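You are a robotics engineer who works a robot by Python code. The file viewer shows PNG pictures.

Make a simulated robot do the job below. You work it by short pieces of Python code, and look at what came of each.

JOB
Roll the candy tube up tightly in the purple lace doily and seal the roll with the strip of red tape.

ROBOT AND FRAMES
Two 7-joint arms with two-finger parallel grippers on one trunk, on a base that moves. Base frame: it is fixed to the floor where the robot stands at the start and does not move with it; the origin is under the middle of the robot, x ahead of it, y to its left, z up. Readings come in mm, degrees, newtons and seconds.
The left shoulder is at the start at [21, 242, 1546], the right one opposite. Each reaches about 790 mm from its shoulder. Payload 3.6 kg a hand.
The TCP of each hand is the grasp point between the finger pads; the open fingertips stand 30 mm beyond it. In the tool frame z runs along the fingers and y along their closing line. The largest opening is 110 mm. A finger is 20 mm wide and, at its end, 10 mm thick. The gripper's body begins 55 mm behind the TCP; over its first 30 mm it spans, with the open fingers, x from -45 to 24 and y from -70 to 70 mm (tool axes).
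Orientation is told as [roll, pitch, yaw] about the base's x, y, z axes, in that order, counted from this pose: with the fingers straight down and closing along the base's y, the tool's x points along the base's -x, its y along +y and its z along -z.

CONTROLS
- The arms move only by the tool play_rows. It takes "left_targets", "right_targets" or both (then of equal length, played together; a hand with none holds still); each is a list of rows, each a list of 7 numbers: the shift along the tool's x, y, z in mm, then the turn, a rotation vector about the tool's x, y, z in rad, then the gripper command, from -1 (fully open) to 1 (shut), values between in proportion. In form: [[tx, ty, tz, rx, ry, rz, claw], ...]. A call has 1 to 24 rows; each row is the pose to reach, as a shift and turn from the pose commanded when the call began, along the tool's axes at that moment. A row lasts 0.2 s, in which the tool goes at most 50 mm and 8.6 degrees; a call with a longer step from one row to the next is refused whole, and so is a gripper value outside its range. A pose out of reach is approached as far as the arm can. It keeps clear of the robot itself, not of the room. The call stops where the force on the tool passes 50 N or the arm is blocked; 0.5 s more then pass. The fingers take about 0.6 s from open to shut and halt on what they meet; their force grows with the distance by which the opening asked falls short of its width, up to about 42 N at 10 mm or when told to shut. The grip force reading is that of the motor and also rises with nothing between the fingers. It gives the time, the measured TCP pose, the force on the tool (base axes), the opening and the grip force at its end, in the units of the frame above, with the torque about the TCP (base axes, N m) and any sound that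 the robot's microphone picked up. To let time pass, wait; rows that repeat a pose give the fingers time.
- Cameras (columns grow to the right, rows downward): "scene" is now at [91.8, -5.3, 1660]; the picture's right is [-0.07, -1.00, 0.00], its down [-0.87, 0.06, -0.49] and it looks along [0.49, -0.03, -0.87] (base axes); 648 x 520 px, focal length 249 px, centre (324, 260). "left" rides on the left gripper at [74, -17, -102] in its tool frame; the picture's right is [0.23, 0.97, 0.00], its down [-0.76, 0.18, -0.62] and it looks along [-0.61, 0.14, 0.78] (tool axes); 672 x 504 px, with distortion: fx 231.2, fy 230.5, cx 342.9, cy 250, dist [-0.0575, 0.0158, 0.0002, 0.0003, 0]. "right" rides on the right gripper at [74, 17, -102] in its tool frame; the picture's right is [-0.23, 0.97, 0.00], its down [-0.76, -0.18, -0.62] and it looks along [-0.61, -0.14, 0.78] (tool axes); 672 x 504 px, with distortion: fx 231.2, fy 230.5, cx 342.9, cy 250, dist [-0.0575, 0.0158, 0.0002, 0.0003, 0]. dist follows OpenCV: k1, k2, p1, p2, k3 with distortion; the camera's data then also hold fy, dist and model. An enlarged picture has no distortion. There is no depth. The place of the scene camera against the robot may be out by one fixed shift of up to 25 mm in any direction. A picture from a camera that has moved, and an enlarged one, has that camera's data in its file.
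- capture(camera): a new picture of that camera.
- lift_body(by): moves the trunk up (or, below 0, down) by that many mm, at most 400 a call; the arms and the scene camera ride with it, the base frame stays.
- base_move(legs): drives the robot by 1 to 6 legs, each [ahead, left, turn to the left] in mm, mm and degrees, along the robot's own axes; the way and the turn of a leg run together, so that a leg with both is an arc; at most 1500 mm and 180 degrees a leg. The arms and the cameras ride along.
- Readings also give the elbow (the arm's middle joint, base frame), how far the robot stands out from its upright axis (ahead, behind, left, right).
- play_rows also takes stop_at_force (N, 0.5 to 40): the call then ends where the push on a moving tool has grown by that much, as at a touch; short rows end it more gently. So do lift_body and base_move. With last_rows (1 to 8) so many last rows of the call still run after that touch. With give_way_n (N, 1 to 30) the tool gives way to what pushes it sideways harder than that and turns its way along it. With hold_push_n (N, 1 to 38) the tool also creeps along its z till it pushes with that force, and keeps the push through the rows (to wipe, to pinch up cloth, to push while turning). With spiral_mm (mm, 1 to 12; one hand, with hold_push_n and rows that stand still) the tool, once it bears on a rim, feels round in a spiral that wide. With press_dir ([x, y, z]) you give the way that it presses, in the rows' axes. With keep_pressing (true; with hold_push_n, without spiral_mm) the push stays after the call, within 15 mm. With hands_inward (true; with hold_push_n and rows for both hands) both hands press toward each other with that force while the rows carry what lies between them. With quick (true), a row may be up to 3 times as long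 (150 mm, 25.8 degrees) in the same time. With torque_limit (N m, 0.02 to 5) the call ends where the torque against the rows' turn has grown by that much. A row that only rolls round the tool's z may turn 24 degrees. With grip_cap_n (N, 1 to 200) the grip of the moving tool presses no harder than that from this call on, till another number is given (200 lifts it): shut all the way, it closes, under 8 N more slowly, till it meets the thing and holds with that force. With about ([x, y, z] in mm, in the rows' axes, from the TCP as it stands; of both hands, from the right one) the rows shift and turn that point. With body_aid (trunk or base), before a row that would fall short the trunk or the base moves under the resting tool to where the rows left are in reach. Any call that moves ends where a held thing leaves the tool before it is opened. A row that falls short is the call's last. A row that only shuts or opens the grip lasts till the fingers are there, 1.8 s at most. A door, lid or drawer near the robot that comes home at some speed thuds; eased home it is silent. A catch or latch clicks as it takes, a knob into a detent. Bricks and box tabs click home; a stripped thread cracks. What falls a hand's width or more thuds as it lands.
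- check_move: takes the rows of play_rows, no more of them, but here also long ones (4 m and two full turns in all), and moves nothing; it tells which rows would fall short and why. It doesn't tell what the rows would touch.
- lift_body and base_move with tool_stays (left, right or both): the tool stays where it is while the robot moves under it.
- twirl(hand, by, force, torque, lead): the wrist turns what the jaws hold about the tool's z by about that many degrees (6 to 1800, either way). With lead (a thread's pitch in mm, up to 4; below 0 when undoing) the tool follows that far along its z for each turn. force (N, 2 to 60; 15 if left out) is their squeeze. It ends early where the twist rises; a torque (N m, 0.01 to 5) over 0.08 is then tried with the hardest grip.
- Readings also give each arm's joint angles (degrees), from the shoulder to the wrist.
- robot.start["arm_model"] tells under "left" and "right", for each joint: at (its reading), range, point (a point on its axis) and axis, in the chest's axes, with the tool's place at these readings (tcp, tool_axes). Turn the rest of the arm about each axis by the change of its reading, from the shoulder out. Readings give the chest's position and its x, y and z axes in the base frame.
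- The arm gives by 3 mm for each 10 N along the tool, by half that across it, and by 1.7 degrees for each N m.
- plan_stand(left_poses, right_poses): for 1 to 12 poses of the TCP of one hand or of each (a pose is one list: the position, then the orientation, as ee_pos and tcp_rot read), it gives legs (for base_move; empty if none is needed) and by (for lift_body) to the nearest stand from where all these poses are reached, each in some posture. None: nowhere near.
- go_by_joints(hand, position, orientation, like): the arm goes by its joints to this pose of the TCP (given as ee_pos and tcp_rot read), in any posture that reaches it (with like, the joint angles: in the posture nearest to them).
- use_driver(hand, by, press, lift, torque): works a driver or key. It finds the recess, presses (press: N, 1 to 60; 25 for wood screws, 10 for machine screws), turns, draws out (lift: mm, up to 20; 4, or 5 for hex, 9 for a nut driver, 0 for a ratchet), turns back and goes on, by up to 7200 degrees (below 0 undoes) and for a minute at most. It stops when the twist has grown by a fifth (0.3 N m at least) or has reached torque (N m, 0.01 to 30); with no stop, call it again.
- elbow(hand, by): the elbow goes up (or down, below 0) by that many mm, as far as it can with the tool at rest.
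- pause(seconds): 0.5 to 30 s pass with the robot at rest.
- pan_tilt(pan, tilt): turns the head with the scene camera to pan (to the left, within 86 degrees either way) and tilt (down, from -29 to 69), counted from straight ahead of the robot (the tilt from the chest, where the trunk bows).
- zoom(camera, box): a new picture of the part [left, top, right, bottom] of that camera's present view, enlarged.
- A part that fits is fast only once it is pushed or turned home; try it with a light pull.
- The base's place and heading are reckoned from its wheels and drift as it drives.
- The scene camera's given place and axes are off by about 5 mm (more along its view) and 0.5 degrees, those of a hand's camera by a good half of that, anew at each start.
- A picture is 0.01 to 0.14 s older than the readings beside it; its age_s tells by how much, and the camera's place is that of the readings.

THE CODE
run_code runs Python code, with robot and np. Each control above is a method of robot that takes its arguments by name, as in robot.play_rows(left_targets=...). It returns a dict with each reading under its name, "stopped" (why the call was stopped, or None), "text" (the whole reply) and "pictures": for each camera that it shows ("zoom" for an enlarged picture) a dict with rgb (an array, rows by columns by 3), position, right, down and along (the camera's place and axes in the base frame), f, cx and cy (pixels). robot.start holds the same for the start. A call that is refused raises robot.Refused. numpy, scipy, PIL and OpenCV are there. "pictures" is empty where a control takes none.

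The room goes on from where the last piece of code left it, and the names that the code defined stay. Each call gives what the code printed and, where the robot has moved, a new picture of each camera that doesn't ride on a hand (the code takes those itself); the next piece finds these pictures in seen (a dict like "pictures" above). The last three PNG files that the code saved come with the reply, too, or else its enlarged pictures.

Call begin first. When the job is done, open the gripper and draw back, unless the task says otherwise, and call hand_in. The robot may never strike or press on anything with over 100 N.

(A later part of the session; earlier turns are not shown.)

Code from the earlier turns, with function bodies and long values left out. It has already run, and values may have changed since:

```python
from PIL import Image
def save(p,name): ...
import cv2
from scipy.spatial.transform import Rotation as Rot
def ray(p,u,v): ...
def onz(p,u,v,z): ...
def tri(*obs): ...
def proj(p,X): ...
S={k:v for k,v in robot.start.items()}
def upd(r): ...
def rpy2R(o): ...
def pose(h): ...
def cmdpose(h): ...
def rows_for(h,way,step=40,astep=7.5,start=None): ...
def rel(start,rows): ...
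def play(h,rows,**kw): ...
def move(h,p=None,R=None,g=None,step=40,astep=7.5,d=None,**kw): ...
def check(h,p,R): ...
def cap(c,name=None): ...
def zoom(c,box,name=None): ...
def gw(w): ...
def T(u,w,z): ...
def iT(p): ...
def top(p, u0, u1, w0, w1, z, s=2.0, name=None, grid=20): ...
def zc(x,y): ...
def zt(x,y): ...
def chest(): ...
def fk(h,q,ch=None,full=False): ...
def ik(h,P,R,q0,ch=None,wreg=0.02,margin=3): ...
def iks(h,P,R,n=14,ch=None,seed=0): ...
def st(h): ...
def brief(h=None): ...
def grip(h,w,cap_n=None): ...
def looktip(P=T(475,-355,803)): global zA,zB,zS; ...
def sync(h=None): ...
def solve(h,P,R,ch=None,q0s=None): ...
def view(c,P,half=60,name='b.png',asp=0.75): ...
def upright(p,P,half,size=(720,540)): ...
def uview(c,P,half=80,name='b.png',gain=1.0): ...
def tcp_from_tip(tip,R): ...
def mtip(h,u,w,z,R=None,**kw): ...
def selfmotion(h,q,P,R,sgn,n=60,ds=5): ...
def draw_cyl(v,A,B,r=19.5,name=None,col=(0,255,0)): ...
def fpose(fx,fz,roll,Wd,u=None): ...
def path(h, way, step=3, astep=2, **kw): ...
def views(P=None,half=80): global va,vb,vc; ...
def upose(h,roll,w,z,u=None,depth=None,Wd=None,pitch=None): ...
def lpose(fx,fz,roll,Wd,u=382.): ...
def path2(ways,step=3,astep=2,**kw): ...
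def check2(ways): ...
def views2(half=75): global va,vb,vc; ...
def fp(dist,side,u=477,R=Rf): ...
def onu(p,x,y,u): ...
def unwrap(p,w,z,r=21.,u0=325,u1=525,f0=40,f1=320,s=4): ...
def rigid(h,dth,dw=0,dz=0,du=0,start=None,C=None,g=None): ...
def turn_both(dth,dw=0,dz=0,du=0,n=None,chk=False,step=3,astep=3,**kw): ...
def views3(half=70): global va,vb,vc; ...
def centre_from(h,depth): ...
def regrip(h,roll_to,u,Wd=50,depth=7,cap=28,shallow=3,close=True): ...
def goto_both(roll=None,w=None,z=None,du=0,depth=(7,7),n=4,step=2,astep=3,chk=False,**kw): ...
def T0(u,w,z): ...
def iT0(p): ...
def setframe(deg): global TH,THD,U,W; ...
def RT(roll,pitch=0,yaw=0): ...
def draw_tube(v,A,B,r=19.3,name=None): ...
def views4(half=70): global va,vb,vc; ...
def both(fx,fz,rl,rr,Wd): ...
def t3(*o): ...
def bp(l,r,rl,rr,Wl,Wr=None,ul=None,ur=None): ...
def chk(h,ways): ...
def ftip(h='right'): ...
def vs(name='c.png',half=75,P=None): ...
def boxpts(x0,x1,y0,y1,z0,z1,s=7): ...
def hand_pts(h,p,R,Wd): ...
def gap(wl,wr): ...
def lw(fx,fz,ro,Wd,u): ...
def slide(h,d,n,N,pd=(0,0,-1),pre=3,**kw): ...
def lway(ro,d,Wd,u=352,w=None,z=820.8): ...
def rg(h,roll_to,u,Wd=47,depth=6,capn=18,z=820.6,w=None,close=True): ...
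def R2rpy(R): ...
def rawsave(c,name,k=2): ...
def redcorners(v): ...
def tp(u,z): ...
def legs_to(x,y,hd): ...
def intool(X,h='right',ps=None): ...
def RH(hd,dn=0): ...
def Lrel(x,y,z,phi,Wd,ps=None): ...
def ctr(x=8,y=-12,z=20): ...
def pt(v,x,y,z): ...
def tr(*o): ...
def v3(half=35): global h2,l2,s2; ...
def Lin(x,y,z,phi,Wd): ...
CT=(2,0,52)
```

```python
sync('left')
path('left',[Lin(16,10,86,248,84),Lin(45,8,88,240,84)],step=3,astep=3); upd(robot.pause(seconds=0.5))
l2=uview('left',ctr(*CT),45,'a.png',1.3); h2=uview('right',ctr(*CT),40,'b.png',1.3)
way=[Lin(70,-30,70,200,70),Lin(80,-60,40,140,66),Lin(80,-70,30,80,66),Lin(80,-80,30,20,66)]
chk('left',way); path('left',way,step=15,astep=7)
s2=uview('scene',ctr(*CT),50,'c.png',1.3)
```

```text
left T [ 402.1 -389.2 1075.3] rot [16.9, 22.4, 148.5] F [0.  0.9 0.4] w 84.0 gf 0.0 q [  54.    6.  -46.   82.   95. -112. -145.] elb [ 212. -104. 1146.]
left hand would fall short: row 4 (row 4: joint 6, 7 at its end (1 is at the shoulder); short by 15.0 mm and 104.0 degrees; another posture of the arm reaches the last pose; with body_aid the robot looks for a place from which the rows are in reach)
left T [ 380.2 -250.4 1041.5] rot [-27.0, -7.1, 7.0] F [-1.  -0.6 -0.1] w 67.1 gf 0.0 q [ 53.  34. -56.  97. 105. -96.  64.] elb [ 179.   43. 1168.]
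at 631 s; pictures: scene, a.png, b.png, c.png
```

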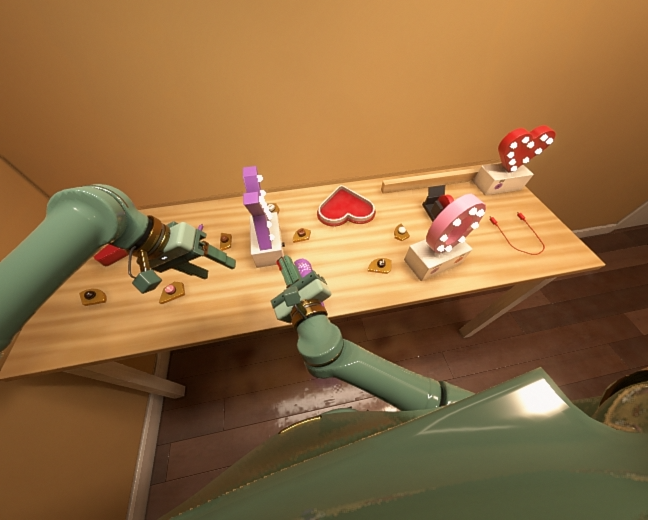

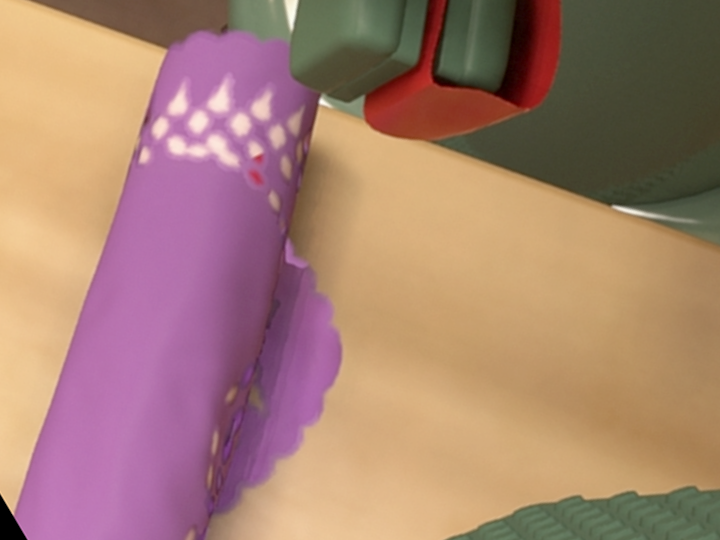

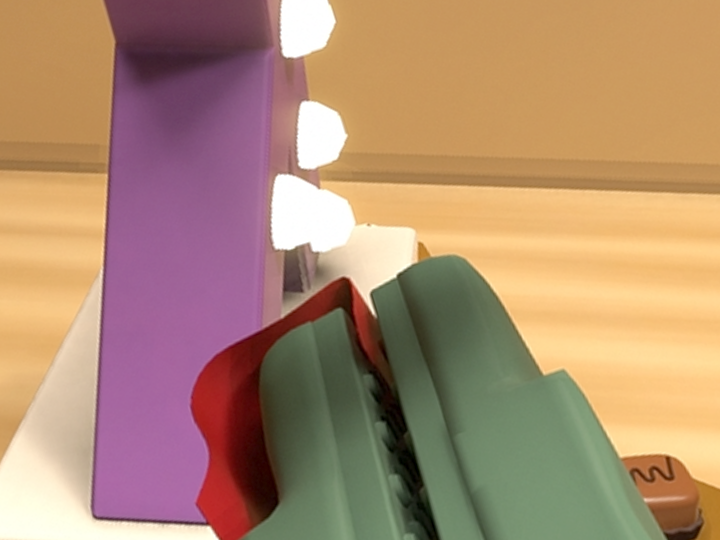

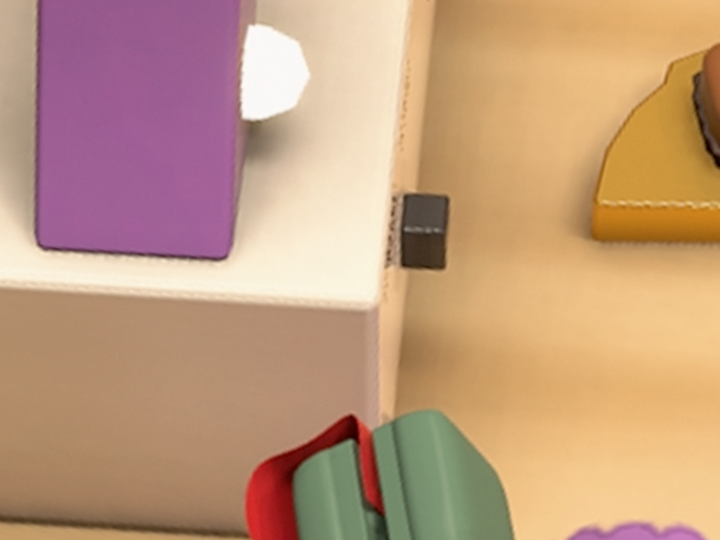

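```python
sync('left'); PR,RR=pose('right')
CT=(8,-12,18)
s2=uview('scene',ctr(*CT),40,'c.png',1.3)
path('left',[Lrel(70,-60,20,10,24),Lrel(55,-19,14,0,24)],step=15,astep=5); upd(robot.pause(seconds=0.5))
l2=uview('left',ctr(*CT),35,'a.png',1.3); h2=uview('right',ctr(*CT),35,'b.png',1.3)
```

```text
left T [ 357.7 -345.8 1065.2] rot [-28.1, 2.1, 24.2] F [-0.6 -0.4 -0.3] w 24.0 gf 0.0 q [ 59.  24. -63.  98. 101. -94.  97.] elb [ 210.  -14. 1176.]
at 633 s; pictures: scene, c.png, a.png, b.png
```

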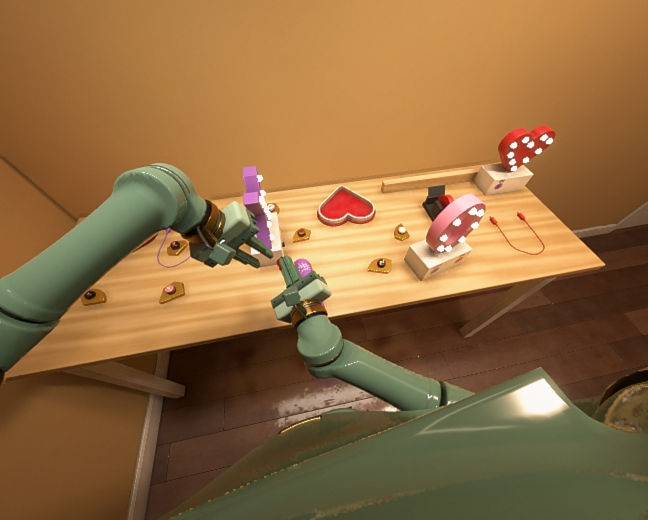

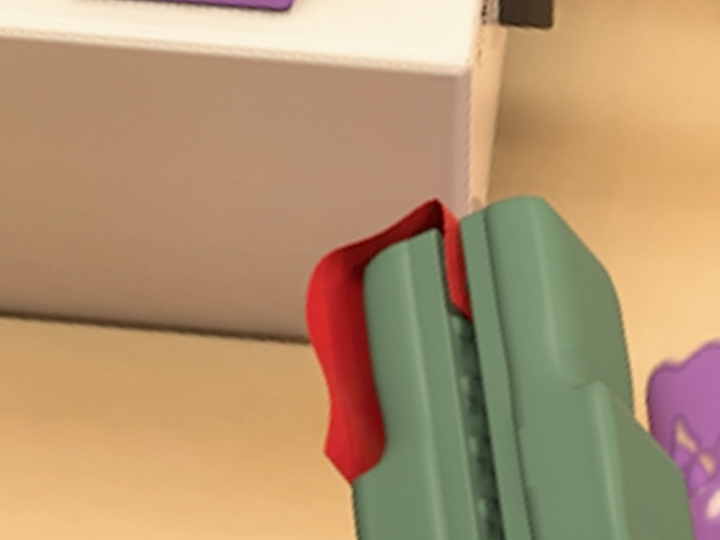

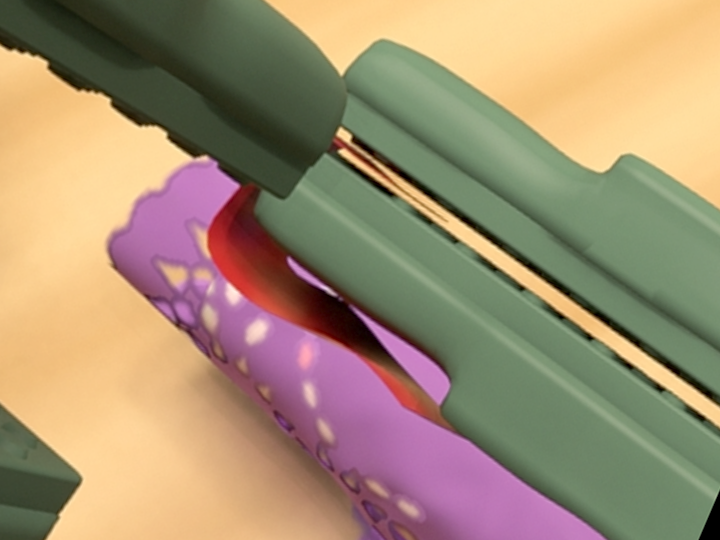

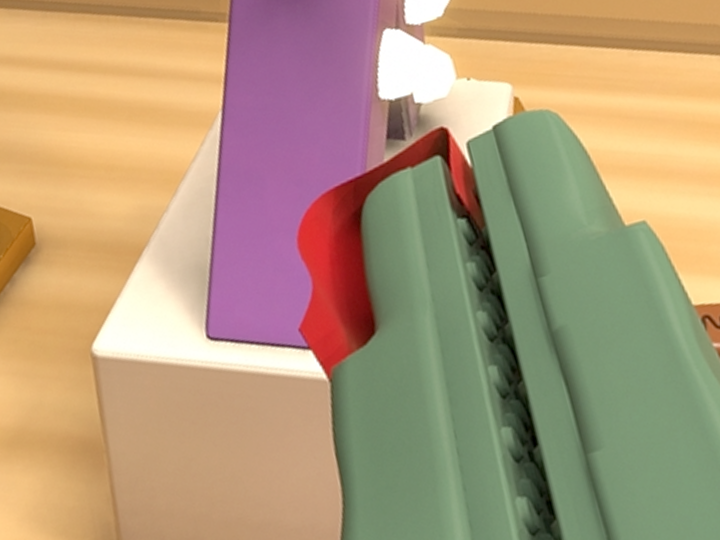

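```python
tr((h2,300,328),(l2,403,405)); tr((h2,300,328),(s2,325,452)); tr((h2,468,143),(l2,338,126))
for px in[(300,328),(312,280),(299,235),(330,190)]:
    o,d=ray(h2,*px); print(px)
    for t in np.arange(120,150,4): X=o+d*t; print('  ',intool(X),proj(l2,X)[0].round())
l3=uview('left',ctr(5,-14,14),18,'a.png',1.6)
```

```text
[ 12.  -18.    5.5] [1.6, 1.6]
[ 27.2  -9.1 -19.9] [0.7, 0.7]
[ 9.4  0.  28.8] [1.9, 1.9]
(300, 328)
   [ 15.9 -14.4  -0.7] [469. 390.]
   [ 14.  -15.5   2.6] [441. 381.]
   [ 12.  -16.5   5.9] [413. 373.]
   [ 10.1 -17.5   9.3] [387. 365.]
   [  8.1 -18.6  12.6] [362. 357.]
   [  6.2 -19.6  16. ] [337. 350.]
   [  4.3 -20.7  19.3] [313. 342.]
   [  2.3 -21.7  22.6] [290. 335.]
(312, 280)
   [ 18.4 -11.9   1.4] [459. 349.]
   [ 16.5 -12.8   4.8] [431. 340.]
   [ 14.6 -13.8   8.2] [403. 331.]
   [ 12.8 -14.7  11.6] [376. 322.]
   [ 10.9 -15.7  15. ] [351. 313.]
   [  9.1 -16.6  18.5] [326. 305.]
   [  7.2 -17.6  21.9] [301. 297.]
   [  5.3 -18.6  25.3] [278. 290.]
(299, 235)
   [ 21.7 -11.2   3.3] [436. 324.]
   [ 19.9 -12.1   6.8] [406. 314.]
   [ 18.2 -13.1  10.3] [378. 305.]
   [ 16.5 -14.   13.8] [351. 296.]
   [ 14.7 -14.9  17.2] [324. 287.]
   [ 13.  -15.9  20.7] [298. 278.]
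   [ 11.2 -16.8  24.2] [274. 270.]
   [  9.5 -17.7  27.7] [249. 262.]
(330, 190)
   [23.3 -7.3  5.1] [441. 274.]
   [21.6 -8.1  8.6] [412. 263.]
   [19.9 -8.9 12.2] [383. 253.]
   [18.2 -9.7 15.7] [356. 243.]
   [ 16.5 -10.5  19.2] [329. 233.]
   [ 14.8 -11.3  22.8] [303. 223.]
   [ 13.1 -12.1  26.3] [278. 214.]
   [ 11.4 -12.9  29.8] [254. 205.]
at 633 s; pictures: a.png
```

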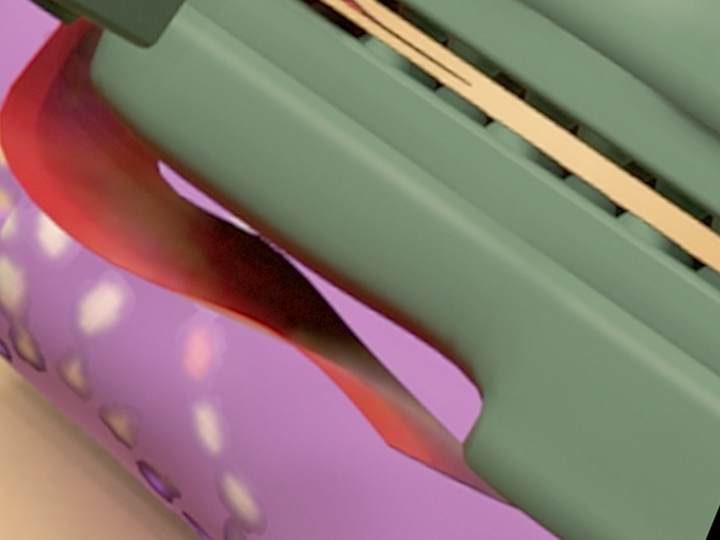

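```python
def Lin2(x,y,z,phi,Wd,beta):
    p,R,g=Lrel(x,y,z,phi,Wd); tip=p+30*R[:,2]
    R2=R@Rot.from_euler('x',beta,degrees=True).as_matrix()
    return (tip-30*R2[:,2]+R2[:,1]*Wd/2,R2,g)
def Lnow():
    p,R=pose('left'); return intool(p+30*R[:,2]-S['left_grip_width']/2*R[:,1])
sync('left'); PR,RR=pose('right')
way=[Lin2(35,-24,20,0,24,30),Lin2(18,-16.5,20,0,24,30)]
chk('left',way); print([gap(w_,(PR,RR,1.0)) for w_ in way])
path('left',way,step=4,astep=4); upd(robot.pause(seconds=0.5)); print(Lnow())
CT=(10,-14,18); v3(28)
```

```text
every row is in reach
[27.7, 9.2]
left T [ 360.7 -346.6 1011.9] rot [-58.2, 2.3, 24.5] F [ 0.6 -0.4 -0.1] w 24.0 gf 0.1 q [ 35.  25. -46.  92. 102. -68.  58.] elb [ 134.   -2. 1092.]
[ 18.1 -17.3  19.3]
at 637 s; pictures: scene, a.png, b.png, c.png
```

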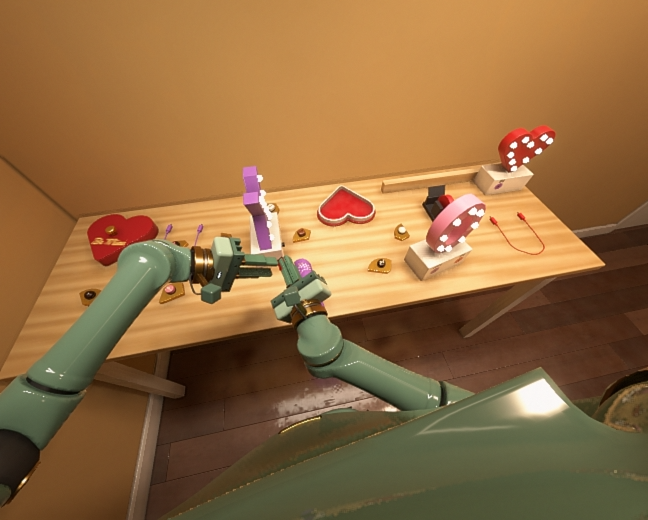

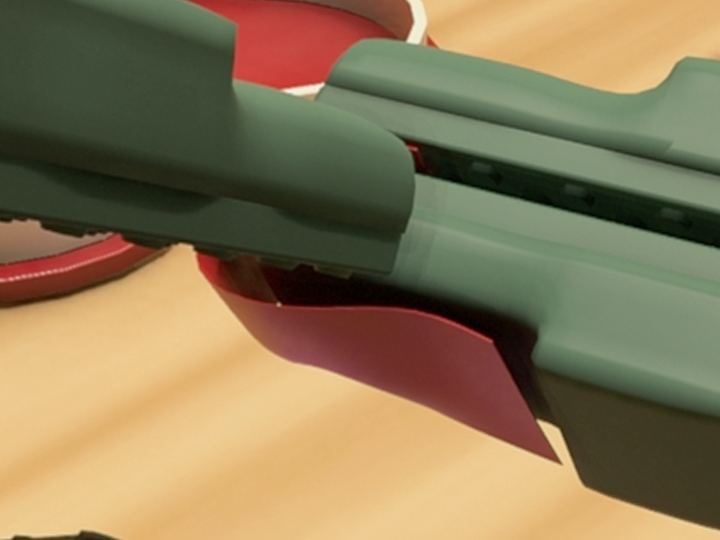

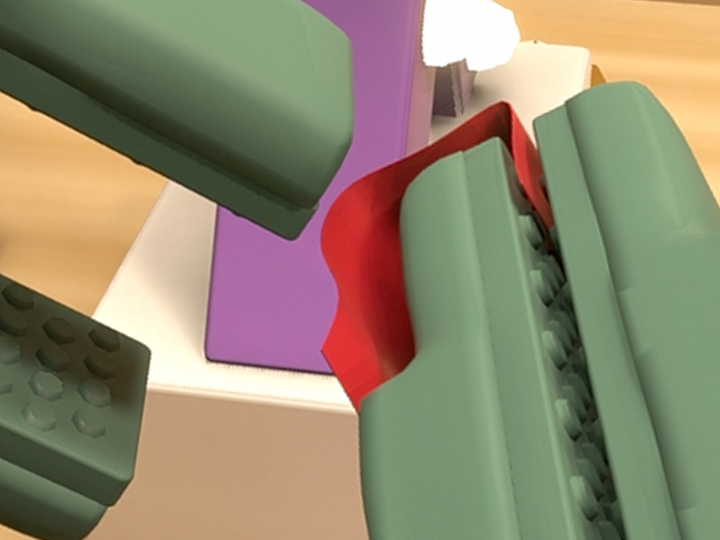

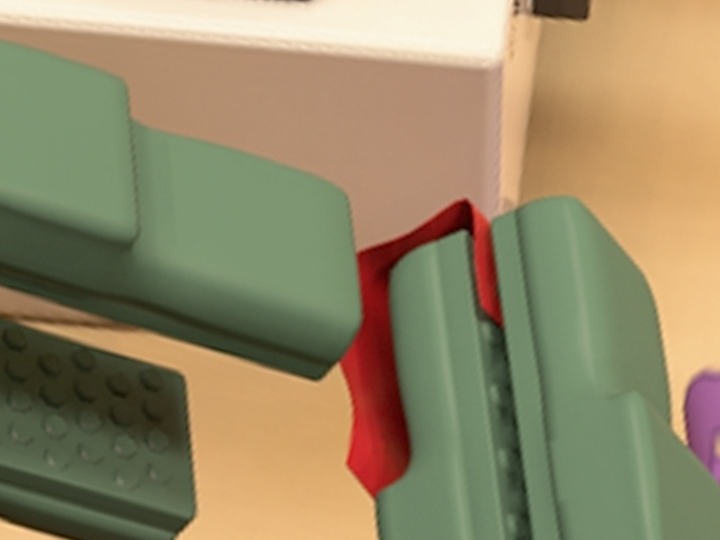

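```python
p,R,g=Lin2(9.0,-12.3,19,0,24,30)
move('left',p,R,g,step=1,stop_at_force=2); sync('left'); upd(robot.pause(seconds=0.5)); PR,RR=pose('right'); print(Lnow()); brief()
v3(28)
```

```text
STOP stopped in row 10 (left hand): the force on the tool changed by as much as was asked; the commanded pose now lies on the row's line, as far along as the tool got
left T [ 361.8 -353.8 1008. ] rot [-58.1, 2.4, 24.7] F [-0.3  0.3  0.8] w 24.0 gf 0.6 q [ 35.  24. -46.  91. 101. -68.  57.] elb [ 133.   -7. 1092.]
[ 12.5 -14.   19. ]
left T [ 360.7 -351.9 1008.6] rot [-58.0, 2.3, 24.5] F [0.6 0.5 0.9] w 24.0 gf 0.2 q [ 35.  24. -46.  92. 101. -68.  57.] elb [ 131.   -7. 1088.]
right T [ 344.9 -403.1  999.2] rot [85.3, 61.8, -69.7] F [-0.3 -1.  -0.4] w 1.8 gf 21.4 q [   0.   10.  -46.  103.  -65.  -49. -113.] elb [ -45. -622. 1015.]
at 641 s; pictures: scene, a.png, b.png, c.png
```

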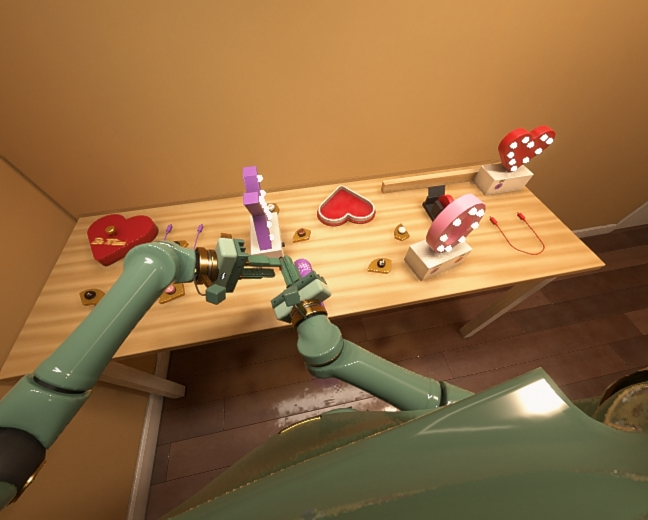

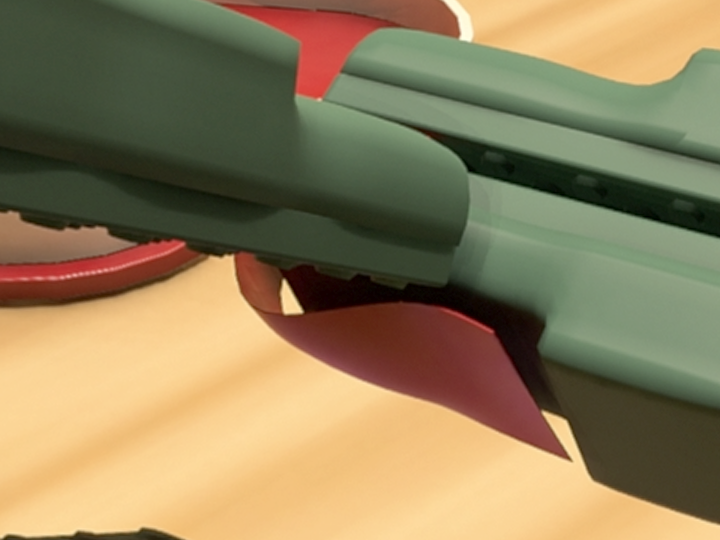

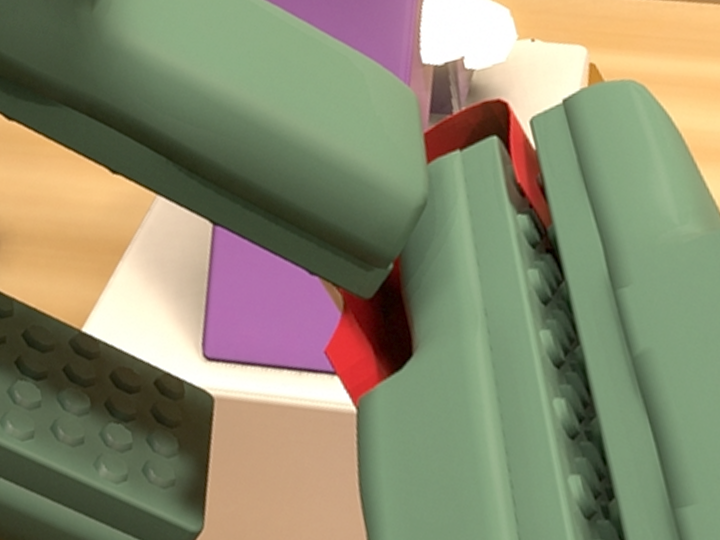

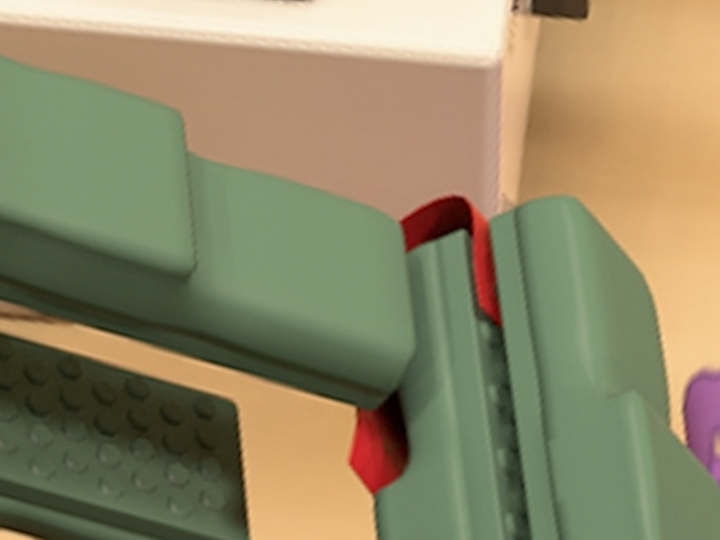

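```python
path('left',[Lin2(11.3,-15.5,18.5,0,24,30),Lin2(10,-18,18.5,0,24,28),Lin2(9,-22,19,5,24,22)],step=0.8,astep=2); upd(robot.pause(seconds=0.5)); print(Lnow()); brief()
v3(28)
```

```text
left T [ 361.  -347.9 1005. ] rot [-50.5, -0.2, 20.2] F [ 0.7 -0.6  0.7] w 24.0 gf 0.1 q [ 40.  24. -50.  91. 100. -74.  60.] elb [ 151.   -4. 1104.]
[  8.  -22.   17.8]
left T [ 360.9 -347.9 1005. ] rot [-50.5, -0.2, 20.2] F [0.6 0.6 0.4] w 24.0 gf 0.3 q [ 40.  24. -50.  91. 100. -74.  60.] elb [ 151.   -4. 1104.]
right T [ 344.9 -403.1  999.2] rot [85.2, 61.8, -69.6] F [-0.5 -0.2  0.1] w 1.8 gf 21.4 q [   0.   10.  -46.  103.  -65.  -49. -113.] elb [ -45. -622. 1015.]
at 644 s; pictures: scene, a.png, b.png, c.png
```

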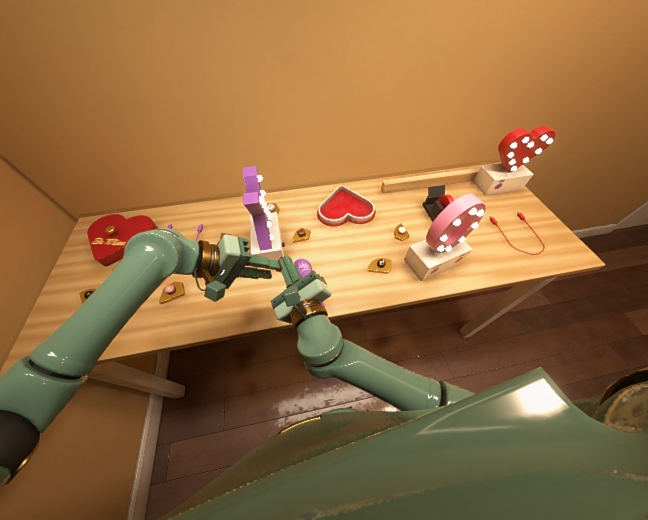

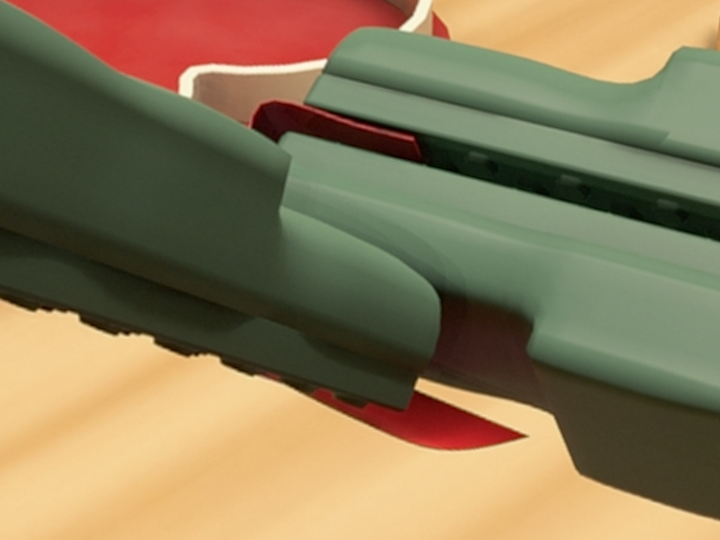

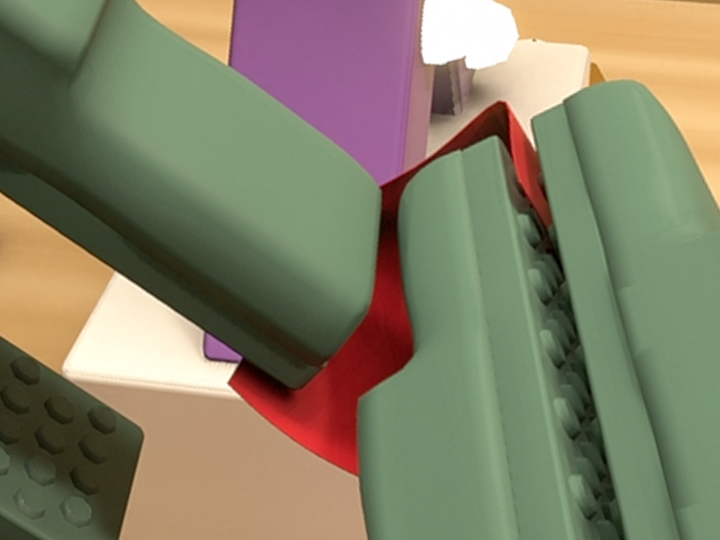

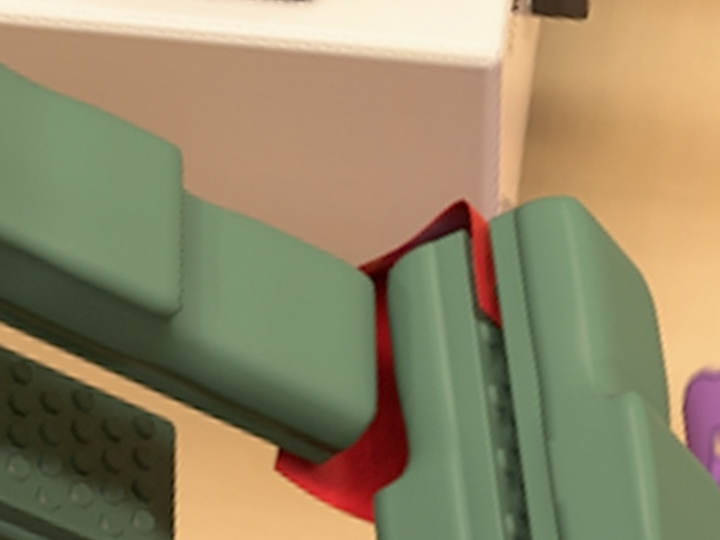

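```python
way=[Lin2(11,-25,23,25,24,16),Lin2(11.5,-28,33,55,28,8),Lin2(11,-26.5,44,88,34,0)]
path('left',way,step=1.5,astep=3,stop_at_force=3); upd(robot.pause(seconds=0.5)); print(Lnow()); brief()
CT=(5,-14,38); v3(36)
```

```text
left T [ 402.9 -356.2 1018.1] rot [-3.6, -28.1, -62.0] F [ 0.   0.3 -0.9] w 33.4 gf 0.1 q [ 54.  15. -57.  81.  95. -94.  -3.] elb [ 206.  -54. 1146.]
[  8.9 -26.9  43.6]
left T [ 402.8 -356.1 1018.1] rot [-3.6, -28.2, -61.7] F [-0.2 -0.8  0.6] w 33.4 gf 0.0 q [ 54.  15. -57.  81.  95. -94.  -3.] elb [ 206.  -54. 1146.]
right T [ 345.1 -403.2  999.2] rot [85.2, 61.8, -69.6] F [-0.5  1.  -0.2] w 1.8 gf 21.6 q [   0.   10.  -46.  103.  -65.  -49. -113.] elb [ -45. -622. 1015.]
at 651 s; pictures: scene, a.png, b.png, c.png
```

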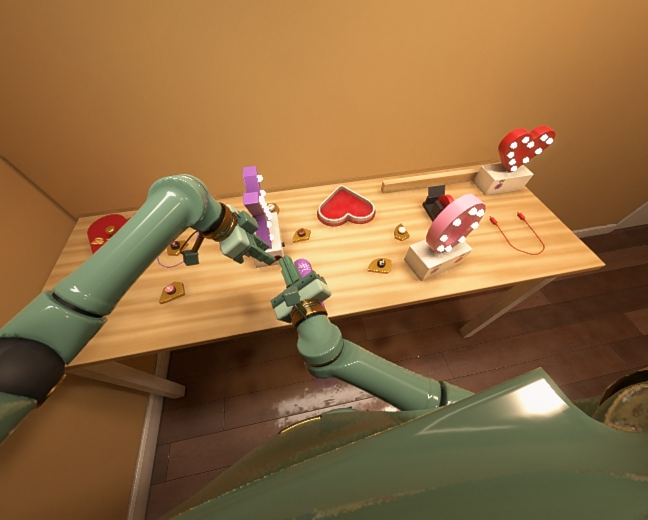

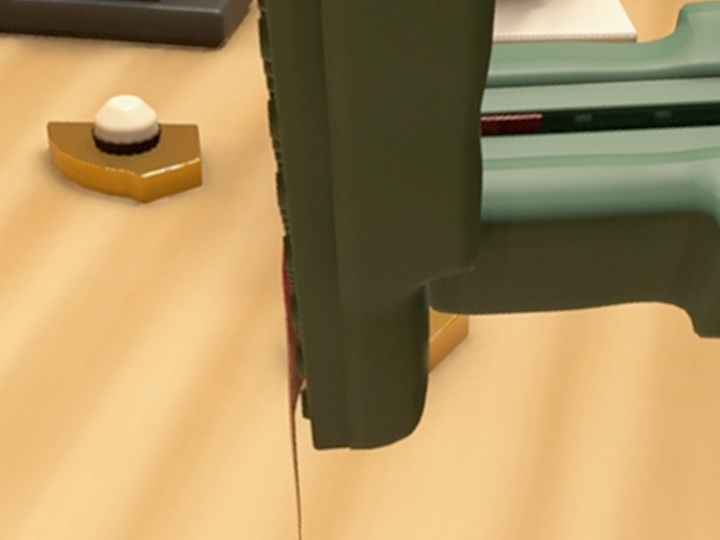

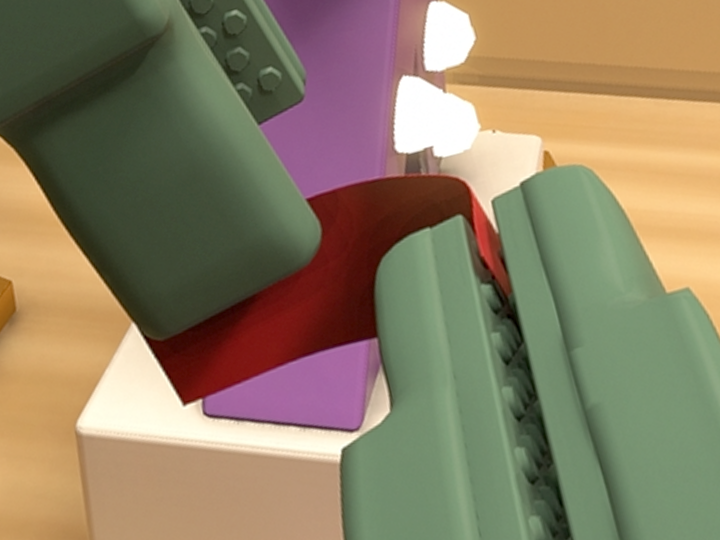

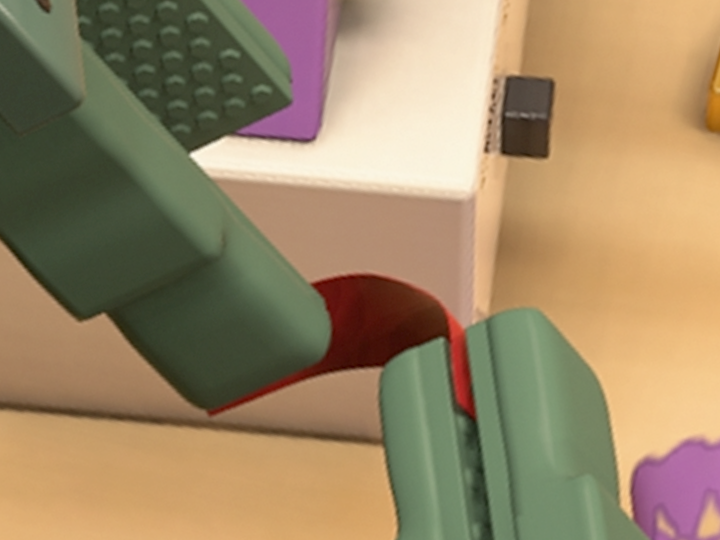

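```python
def Lin3(x,y,z,phi,Wd,beta,ps):
    p,R,g=Lrel(x,y,z,phi,Wd,ps); tip=p+30*R[:,2]
    R2=R@Rot.from_euler('x',beta,degrees=True).as_matrix()
    return (tip-30*R2[:,2]+R2[:,1]*Wd/2,R2,g)
sync(); PR,RR=pose('right')
def Rturn(a):
    C=PR+RR@np.array([0,0,55.]); Q=Rot.from_rotvec(RR[:,0]*np.radians(a)).as_matrix()
    return (C+Q@(PR-C),Q@RR)
def two(a,x,y,z,phi,Wd,beta):
    ps=Rturn(a); return (Lin3(x,y,z,phi,Wd,beta,ps),(*ps,1.0))
ways1=[two(6,8,-22,51,112,42,0),two(12,7,-16,57,138,52,0),two(18,6,-8,62,162,64,0),two(25,5,-2,64,185,74,0)]
ways2=[two(25,5,-2,64,210,84,-5),two(25,5,-4,64,235,84,-12),two(25,5,-7,65,258,84,-15),two(25,5,-10,67,275,84,-15),two(25,5,-14,82,275,84,-15)]
check2(ways1+ways2); print([gap(*w_) for w_ in ways1+ways2])
ql=S['left_joint angles'];qr=S['right_joint angles']
for wl_,wr_ in ways1+ways2:
    ql,e=ik('left',wl_[0],wl_[1],ql);qr,e2=ik('right',wr_[0],wr_[1],qr);print(ql.round(),round(e,1),qr.round(),round(e2,1),iT(wl_[0]).round())
```

```text
every row is in reach
[8.3, 13.1, 19.3, 24.1, 25.4, 26.1, 16.7, 16.8, 16.8]
[ 56.  12. -57.  77.  95. -95. -22.] 0.0 [   2.   15.  -47.  107.  -54.  -46. -120.] 0.0 [ 412. -366. 1023.]
[ 57.  10. -56.  74.  95. -95. -43.] 0.0 [   4.   20.  -48.  110.  -43.  -44. -126.] 0.0 [ 419. -380. 1028.]
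[ 58.   7. -56.  71.  94. -96. -60.] 0.0 [   8.   26.  -50.  113.  -32.  -43. -130.] 0.0 [ 424. -395. 1035.]
[ 59.   5. -56.  70.  94. -96. -75.] 0.0 [  14.   32.  -54.  115.  -21.  -40. -133.] 0.0 [ 422. -407. 1041.]
[  55.    7.  -54.   77.   94.  -94. -100.] 0.0 [  14.   32.  -54.  115.  -21.  -40. -133.] 0.0 [ 407. -410. 1047.]
[  51.    9.  -49.   78.  100.  -95. -129.] 0.0 [  14.   32.  -54.  115.  -21.  -40. -133.] 0.0 [ 391. -400. 1046.]
[  51.    9.  -48.   76.  107. -103. -151.] 0.0 [  14.   32.  -54.  115.  -21.  -40. -133.] 0.0 [ 381. -388. 1042.]
[  52.    9.  -48.   75.  109. -108. -165.] 0.0 [  14.   32.  -54.  115.  -21.  -40. -133.] 0.0 [ 376. -377. 1036.]
[  52.    9.  -47.   72.  109. -108. -168.] 0.0 [  14.   32.  -54.  115.  -21.  -40. -133.] 0.0 [ 387. -368. 1031.]
at 651 s; pictures: scene
```

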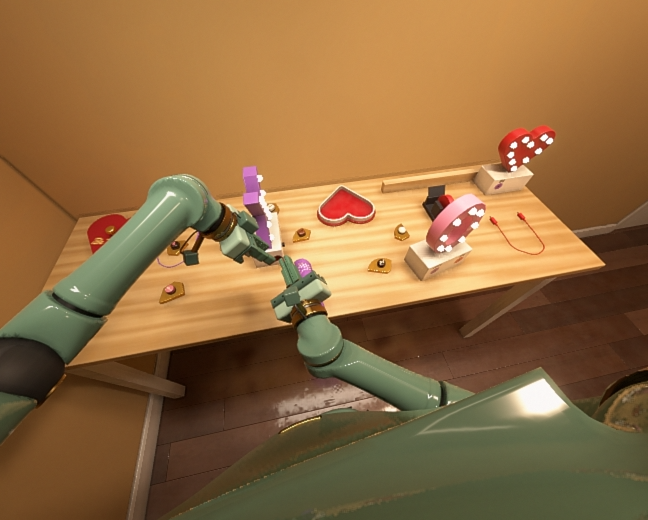

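```python
path2(ways1,step=2.5,astep=3.5,stop_at_force=4); upd(robot.pause(seconds=0.5))
PR0,RR0=PR,RR
def look(n=('a.png','b.png','c.png'),c=(3,-2,55),half=38):
    global l2,h2,s2
    p,R=pose('right');P=p+R@np.array(c,float)
    if n[0]: l2=uview('left',P,half,n[0],1.3)
    if n[1]: h2=uview('right',P,half,n[1],1.3)
    if n[2]: s2=uview('scene',P,half+10,n[2],1.3)
print(Lnow()); look(('c.png',None,None))
path2(ways2[:4],step=2,astep=3,stop_at_force=4); upd(robot.pause(seconds=0.5)); print(Lnow())
look(('a.png','b.png',None))
```

```text
left T [ 423.3 -406.6 1040.9] rot [25.7, -11.2, -137.5] F [-0.7 -1.   0.6] w 74.2 gf 0.1 q [ 59.   5. -56.  70.  94. -96. -75.] elb [ 225. -108. 1168.]
right T [ 352.  -422.9 1009.2] rot [60.4, 61.9, -69.7] F [ 0.7 -0.2 -0.5] w 1.8 gf 22.0 q [  13.   31.  -52.  114.  -20.  -39. -136.] elb [  11. -737. 1056.]
[ 6.1 -2.  65. ]
left T [ 375.9 -378.3 1036.9] rot [27.8, 25.0, 137.8] F [0.  0.  0.2] w 83.2 gf 0.1 q [  53.    9.  -49.   75.  110. -108. -165.] elb [ 206.  -86. 1144.]
right T [ 351.8 -423.3 1009.2] rot [60.3, 61.7, -69.6] F [-0.5  0.1  0.2] w 1.8 gf 21.8 q [  13.   31.  -52.  115.  -20.  -39. -136.] elb [  13. -736. 1056.]
[ 6.  -8.6 66.1]
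at 667 s; pictures: scene, c.png, a.png, b.png
```

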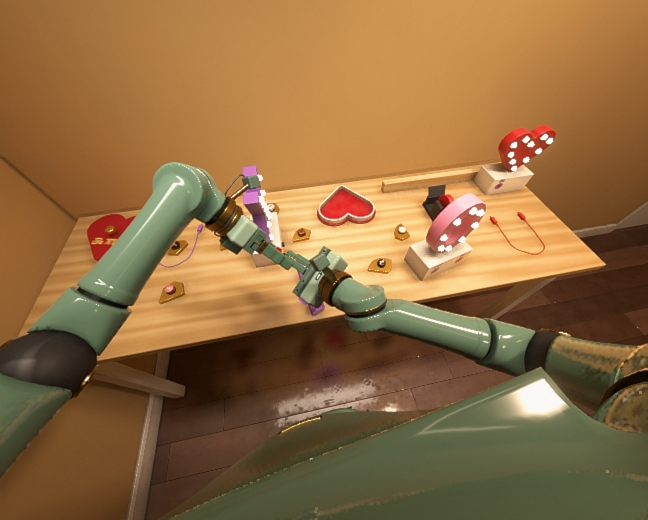

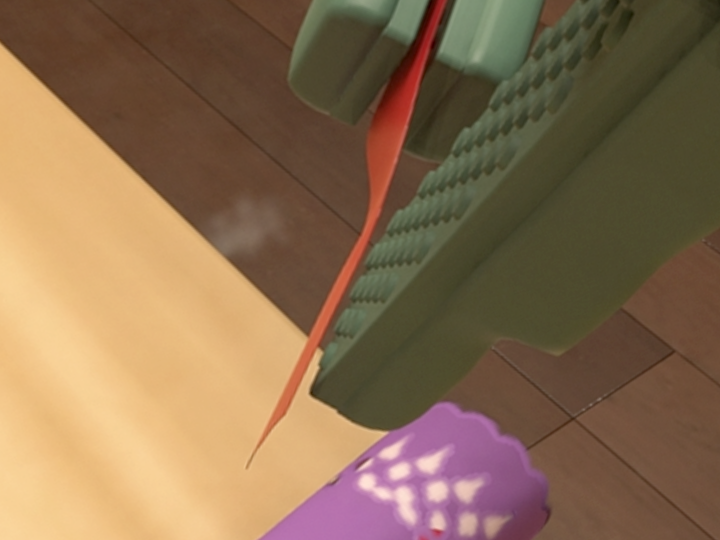

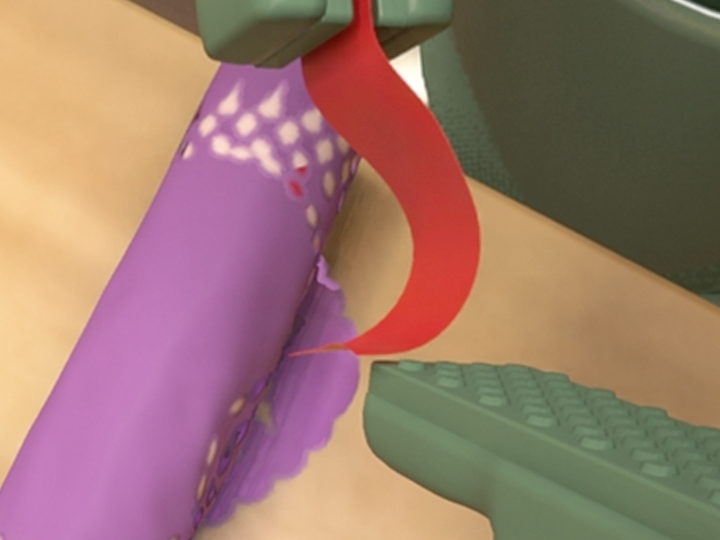

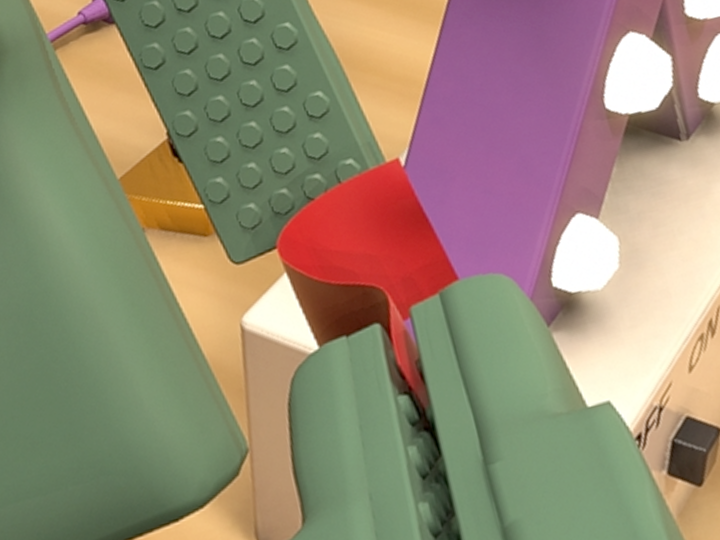

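```python
ps=pose('right'); sync('left')
ims=[]
for z_,y_ in[(70,-11.5),(73,-12),(76,-12.5),(79,-13)]:
    path('left',[Lin3(5,y_,z_,275,84,-15,ps)],step=0.5,astep=2); upd(robot.pause(seconds=0.5))
    p,R=ps; a=uview('left',p+R@np.array([3,-2,58.]),42,None,1.3); b=uview('right',p+R@np.array([3,-2,58.]),34,None,1.3)
    ims.append(np.vstack([cv2.resize(a['rgb'],(400,300),interpolation=cv2.INTER_AREA),cv2.resize(b['rgb'],(400,300),interpolation=cv2.INTER_AREA)]))
Image.fromarray(np.hstack(ims)).save('a.png'); print(Lnow())
```

```text
left T [ 376.1 -374.9 1033.5] rot [27.4, 25.3, 137.6] F [ 0.2 -0.5 -0.2] w 83.2 gf 0.1 q [  52.    9.  -48.   75.  109. -108. -166.] elb [ 204.  -86. 1140.]
left T [ 380.1 -373.  1033.1] rot [27.5, 25.4, 137.7] F [-0.7  0.5  0.6] w 83.2 gf 0.1 q [  52.    9.  -48.   74.  109. -108. -167.] elb [ 206.  -84. 1138.]
left T [ 382.2 -369.9 1032. ] rot [27.6, 25.4, 137.7] F [ 0.2 -0.2  0.1] w 83.2 gf 0.1 q [  53.    9.  -48.   73.  110. -108. -167.] elb [ 209.  -85. 1141.]
left T [ 384.8 -368.4 1031.5] rot [27.5, 25.4, 137.7] F [-0.7 -0.1  1. ] w 83.2 gf 0.1 q [  53.    9.  -48.   73.  110. -108. -168.] elb [ 206.  -81. 1141.]
[  6.1 -14.1  79.5]
at 676 s; pictures: scene, a.png
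```

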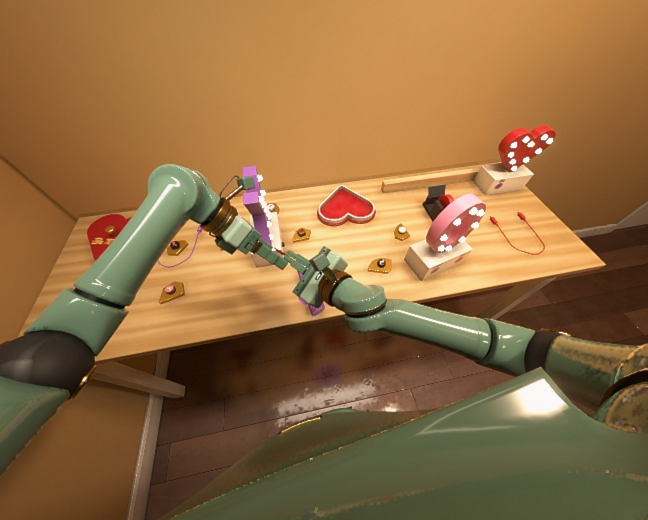

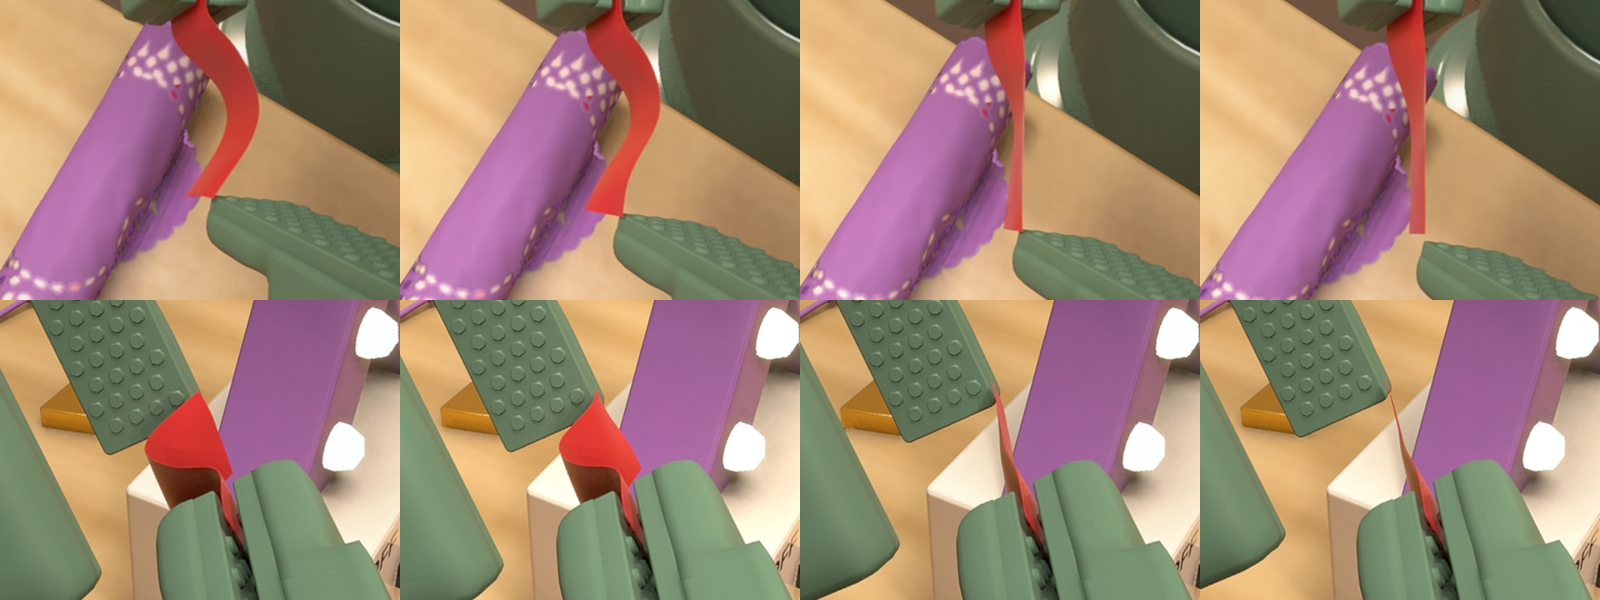

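```python
def duo(c=(3,-2,62)):
    p,R=pose('right'); a=uview('left',p+R@np.array(c,float),30,None,1.3); b=uview('right',p+R@np.array(c,float),30,None,1.3)
    return np.vstack([cv2.resize(a['rgb'],(560,420),interpolation=cv2.INTER_AREA),cv2.resize(b['rgb'],(560,420),interpolation=cv2.INTER_AREA)])
ims=[duo()]
r=upd(robot.pause(seconds=3)); print([l for l in r['text'].split('\n') if 'force' in l])
path('left',[Lin3(5,-19,77.5,275,84,-15,ps)],step=0.5,astep=2); 
r=upd(robot.pause(seconds=3)); print([l for l in r['text'].split('\n') if 'force' in l])
ims.append(duo()); Image.fromarray(np.hstack(ims)).save('a.png'); print(Lnow())
```

```text
['left_force: [-0.7, -0.7, -0.7]', 'left_mean force: [-0.15, -0.22, 0.05]', 'left_grip_force: 0.1', 'right_force: [0.0, 0.3, 0.2]', 'right_mean force: [0.12, 0.13, -0.12]', 'right_grip_force: 22.4']
left T [ 380.1 -365.2 1028.9] rot [27.4, 25.3, 137.8] F [ 0.2  0.2 -0.3] w 83.2 gf 0.0 q [  52.   10.  -48.   74.  110. -108. -167.] elb [ 202.  -78. 1137.]
['left_force: [-0.9, 0.6, 0.7]', 'left_mean force: [-0.22, 0.08, 0.03]', 'left_grip_force: 0.0', 'right_force: [0.6, 0.2, 0.5]', 'right_mean force: [0.05, -0.11, 0.08]', 'right_grip_force: 21.9']
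[  5.1 -19.8  77.4]
at 685 s; pictures: scene, a.png
```

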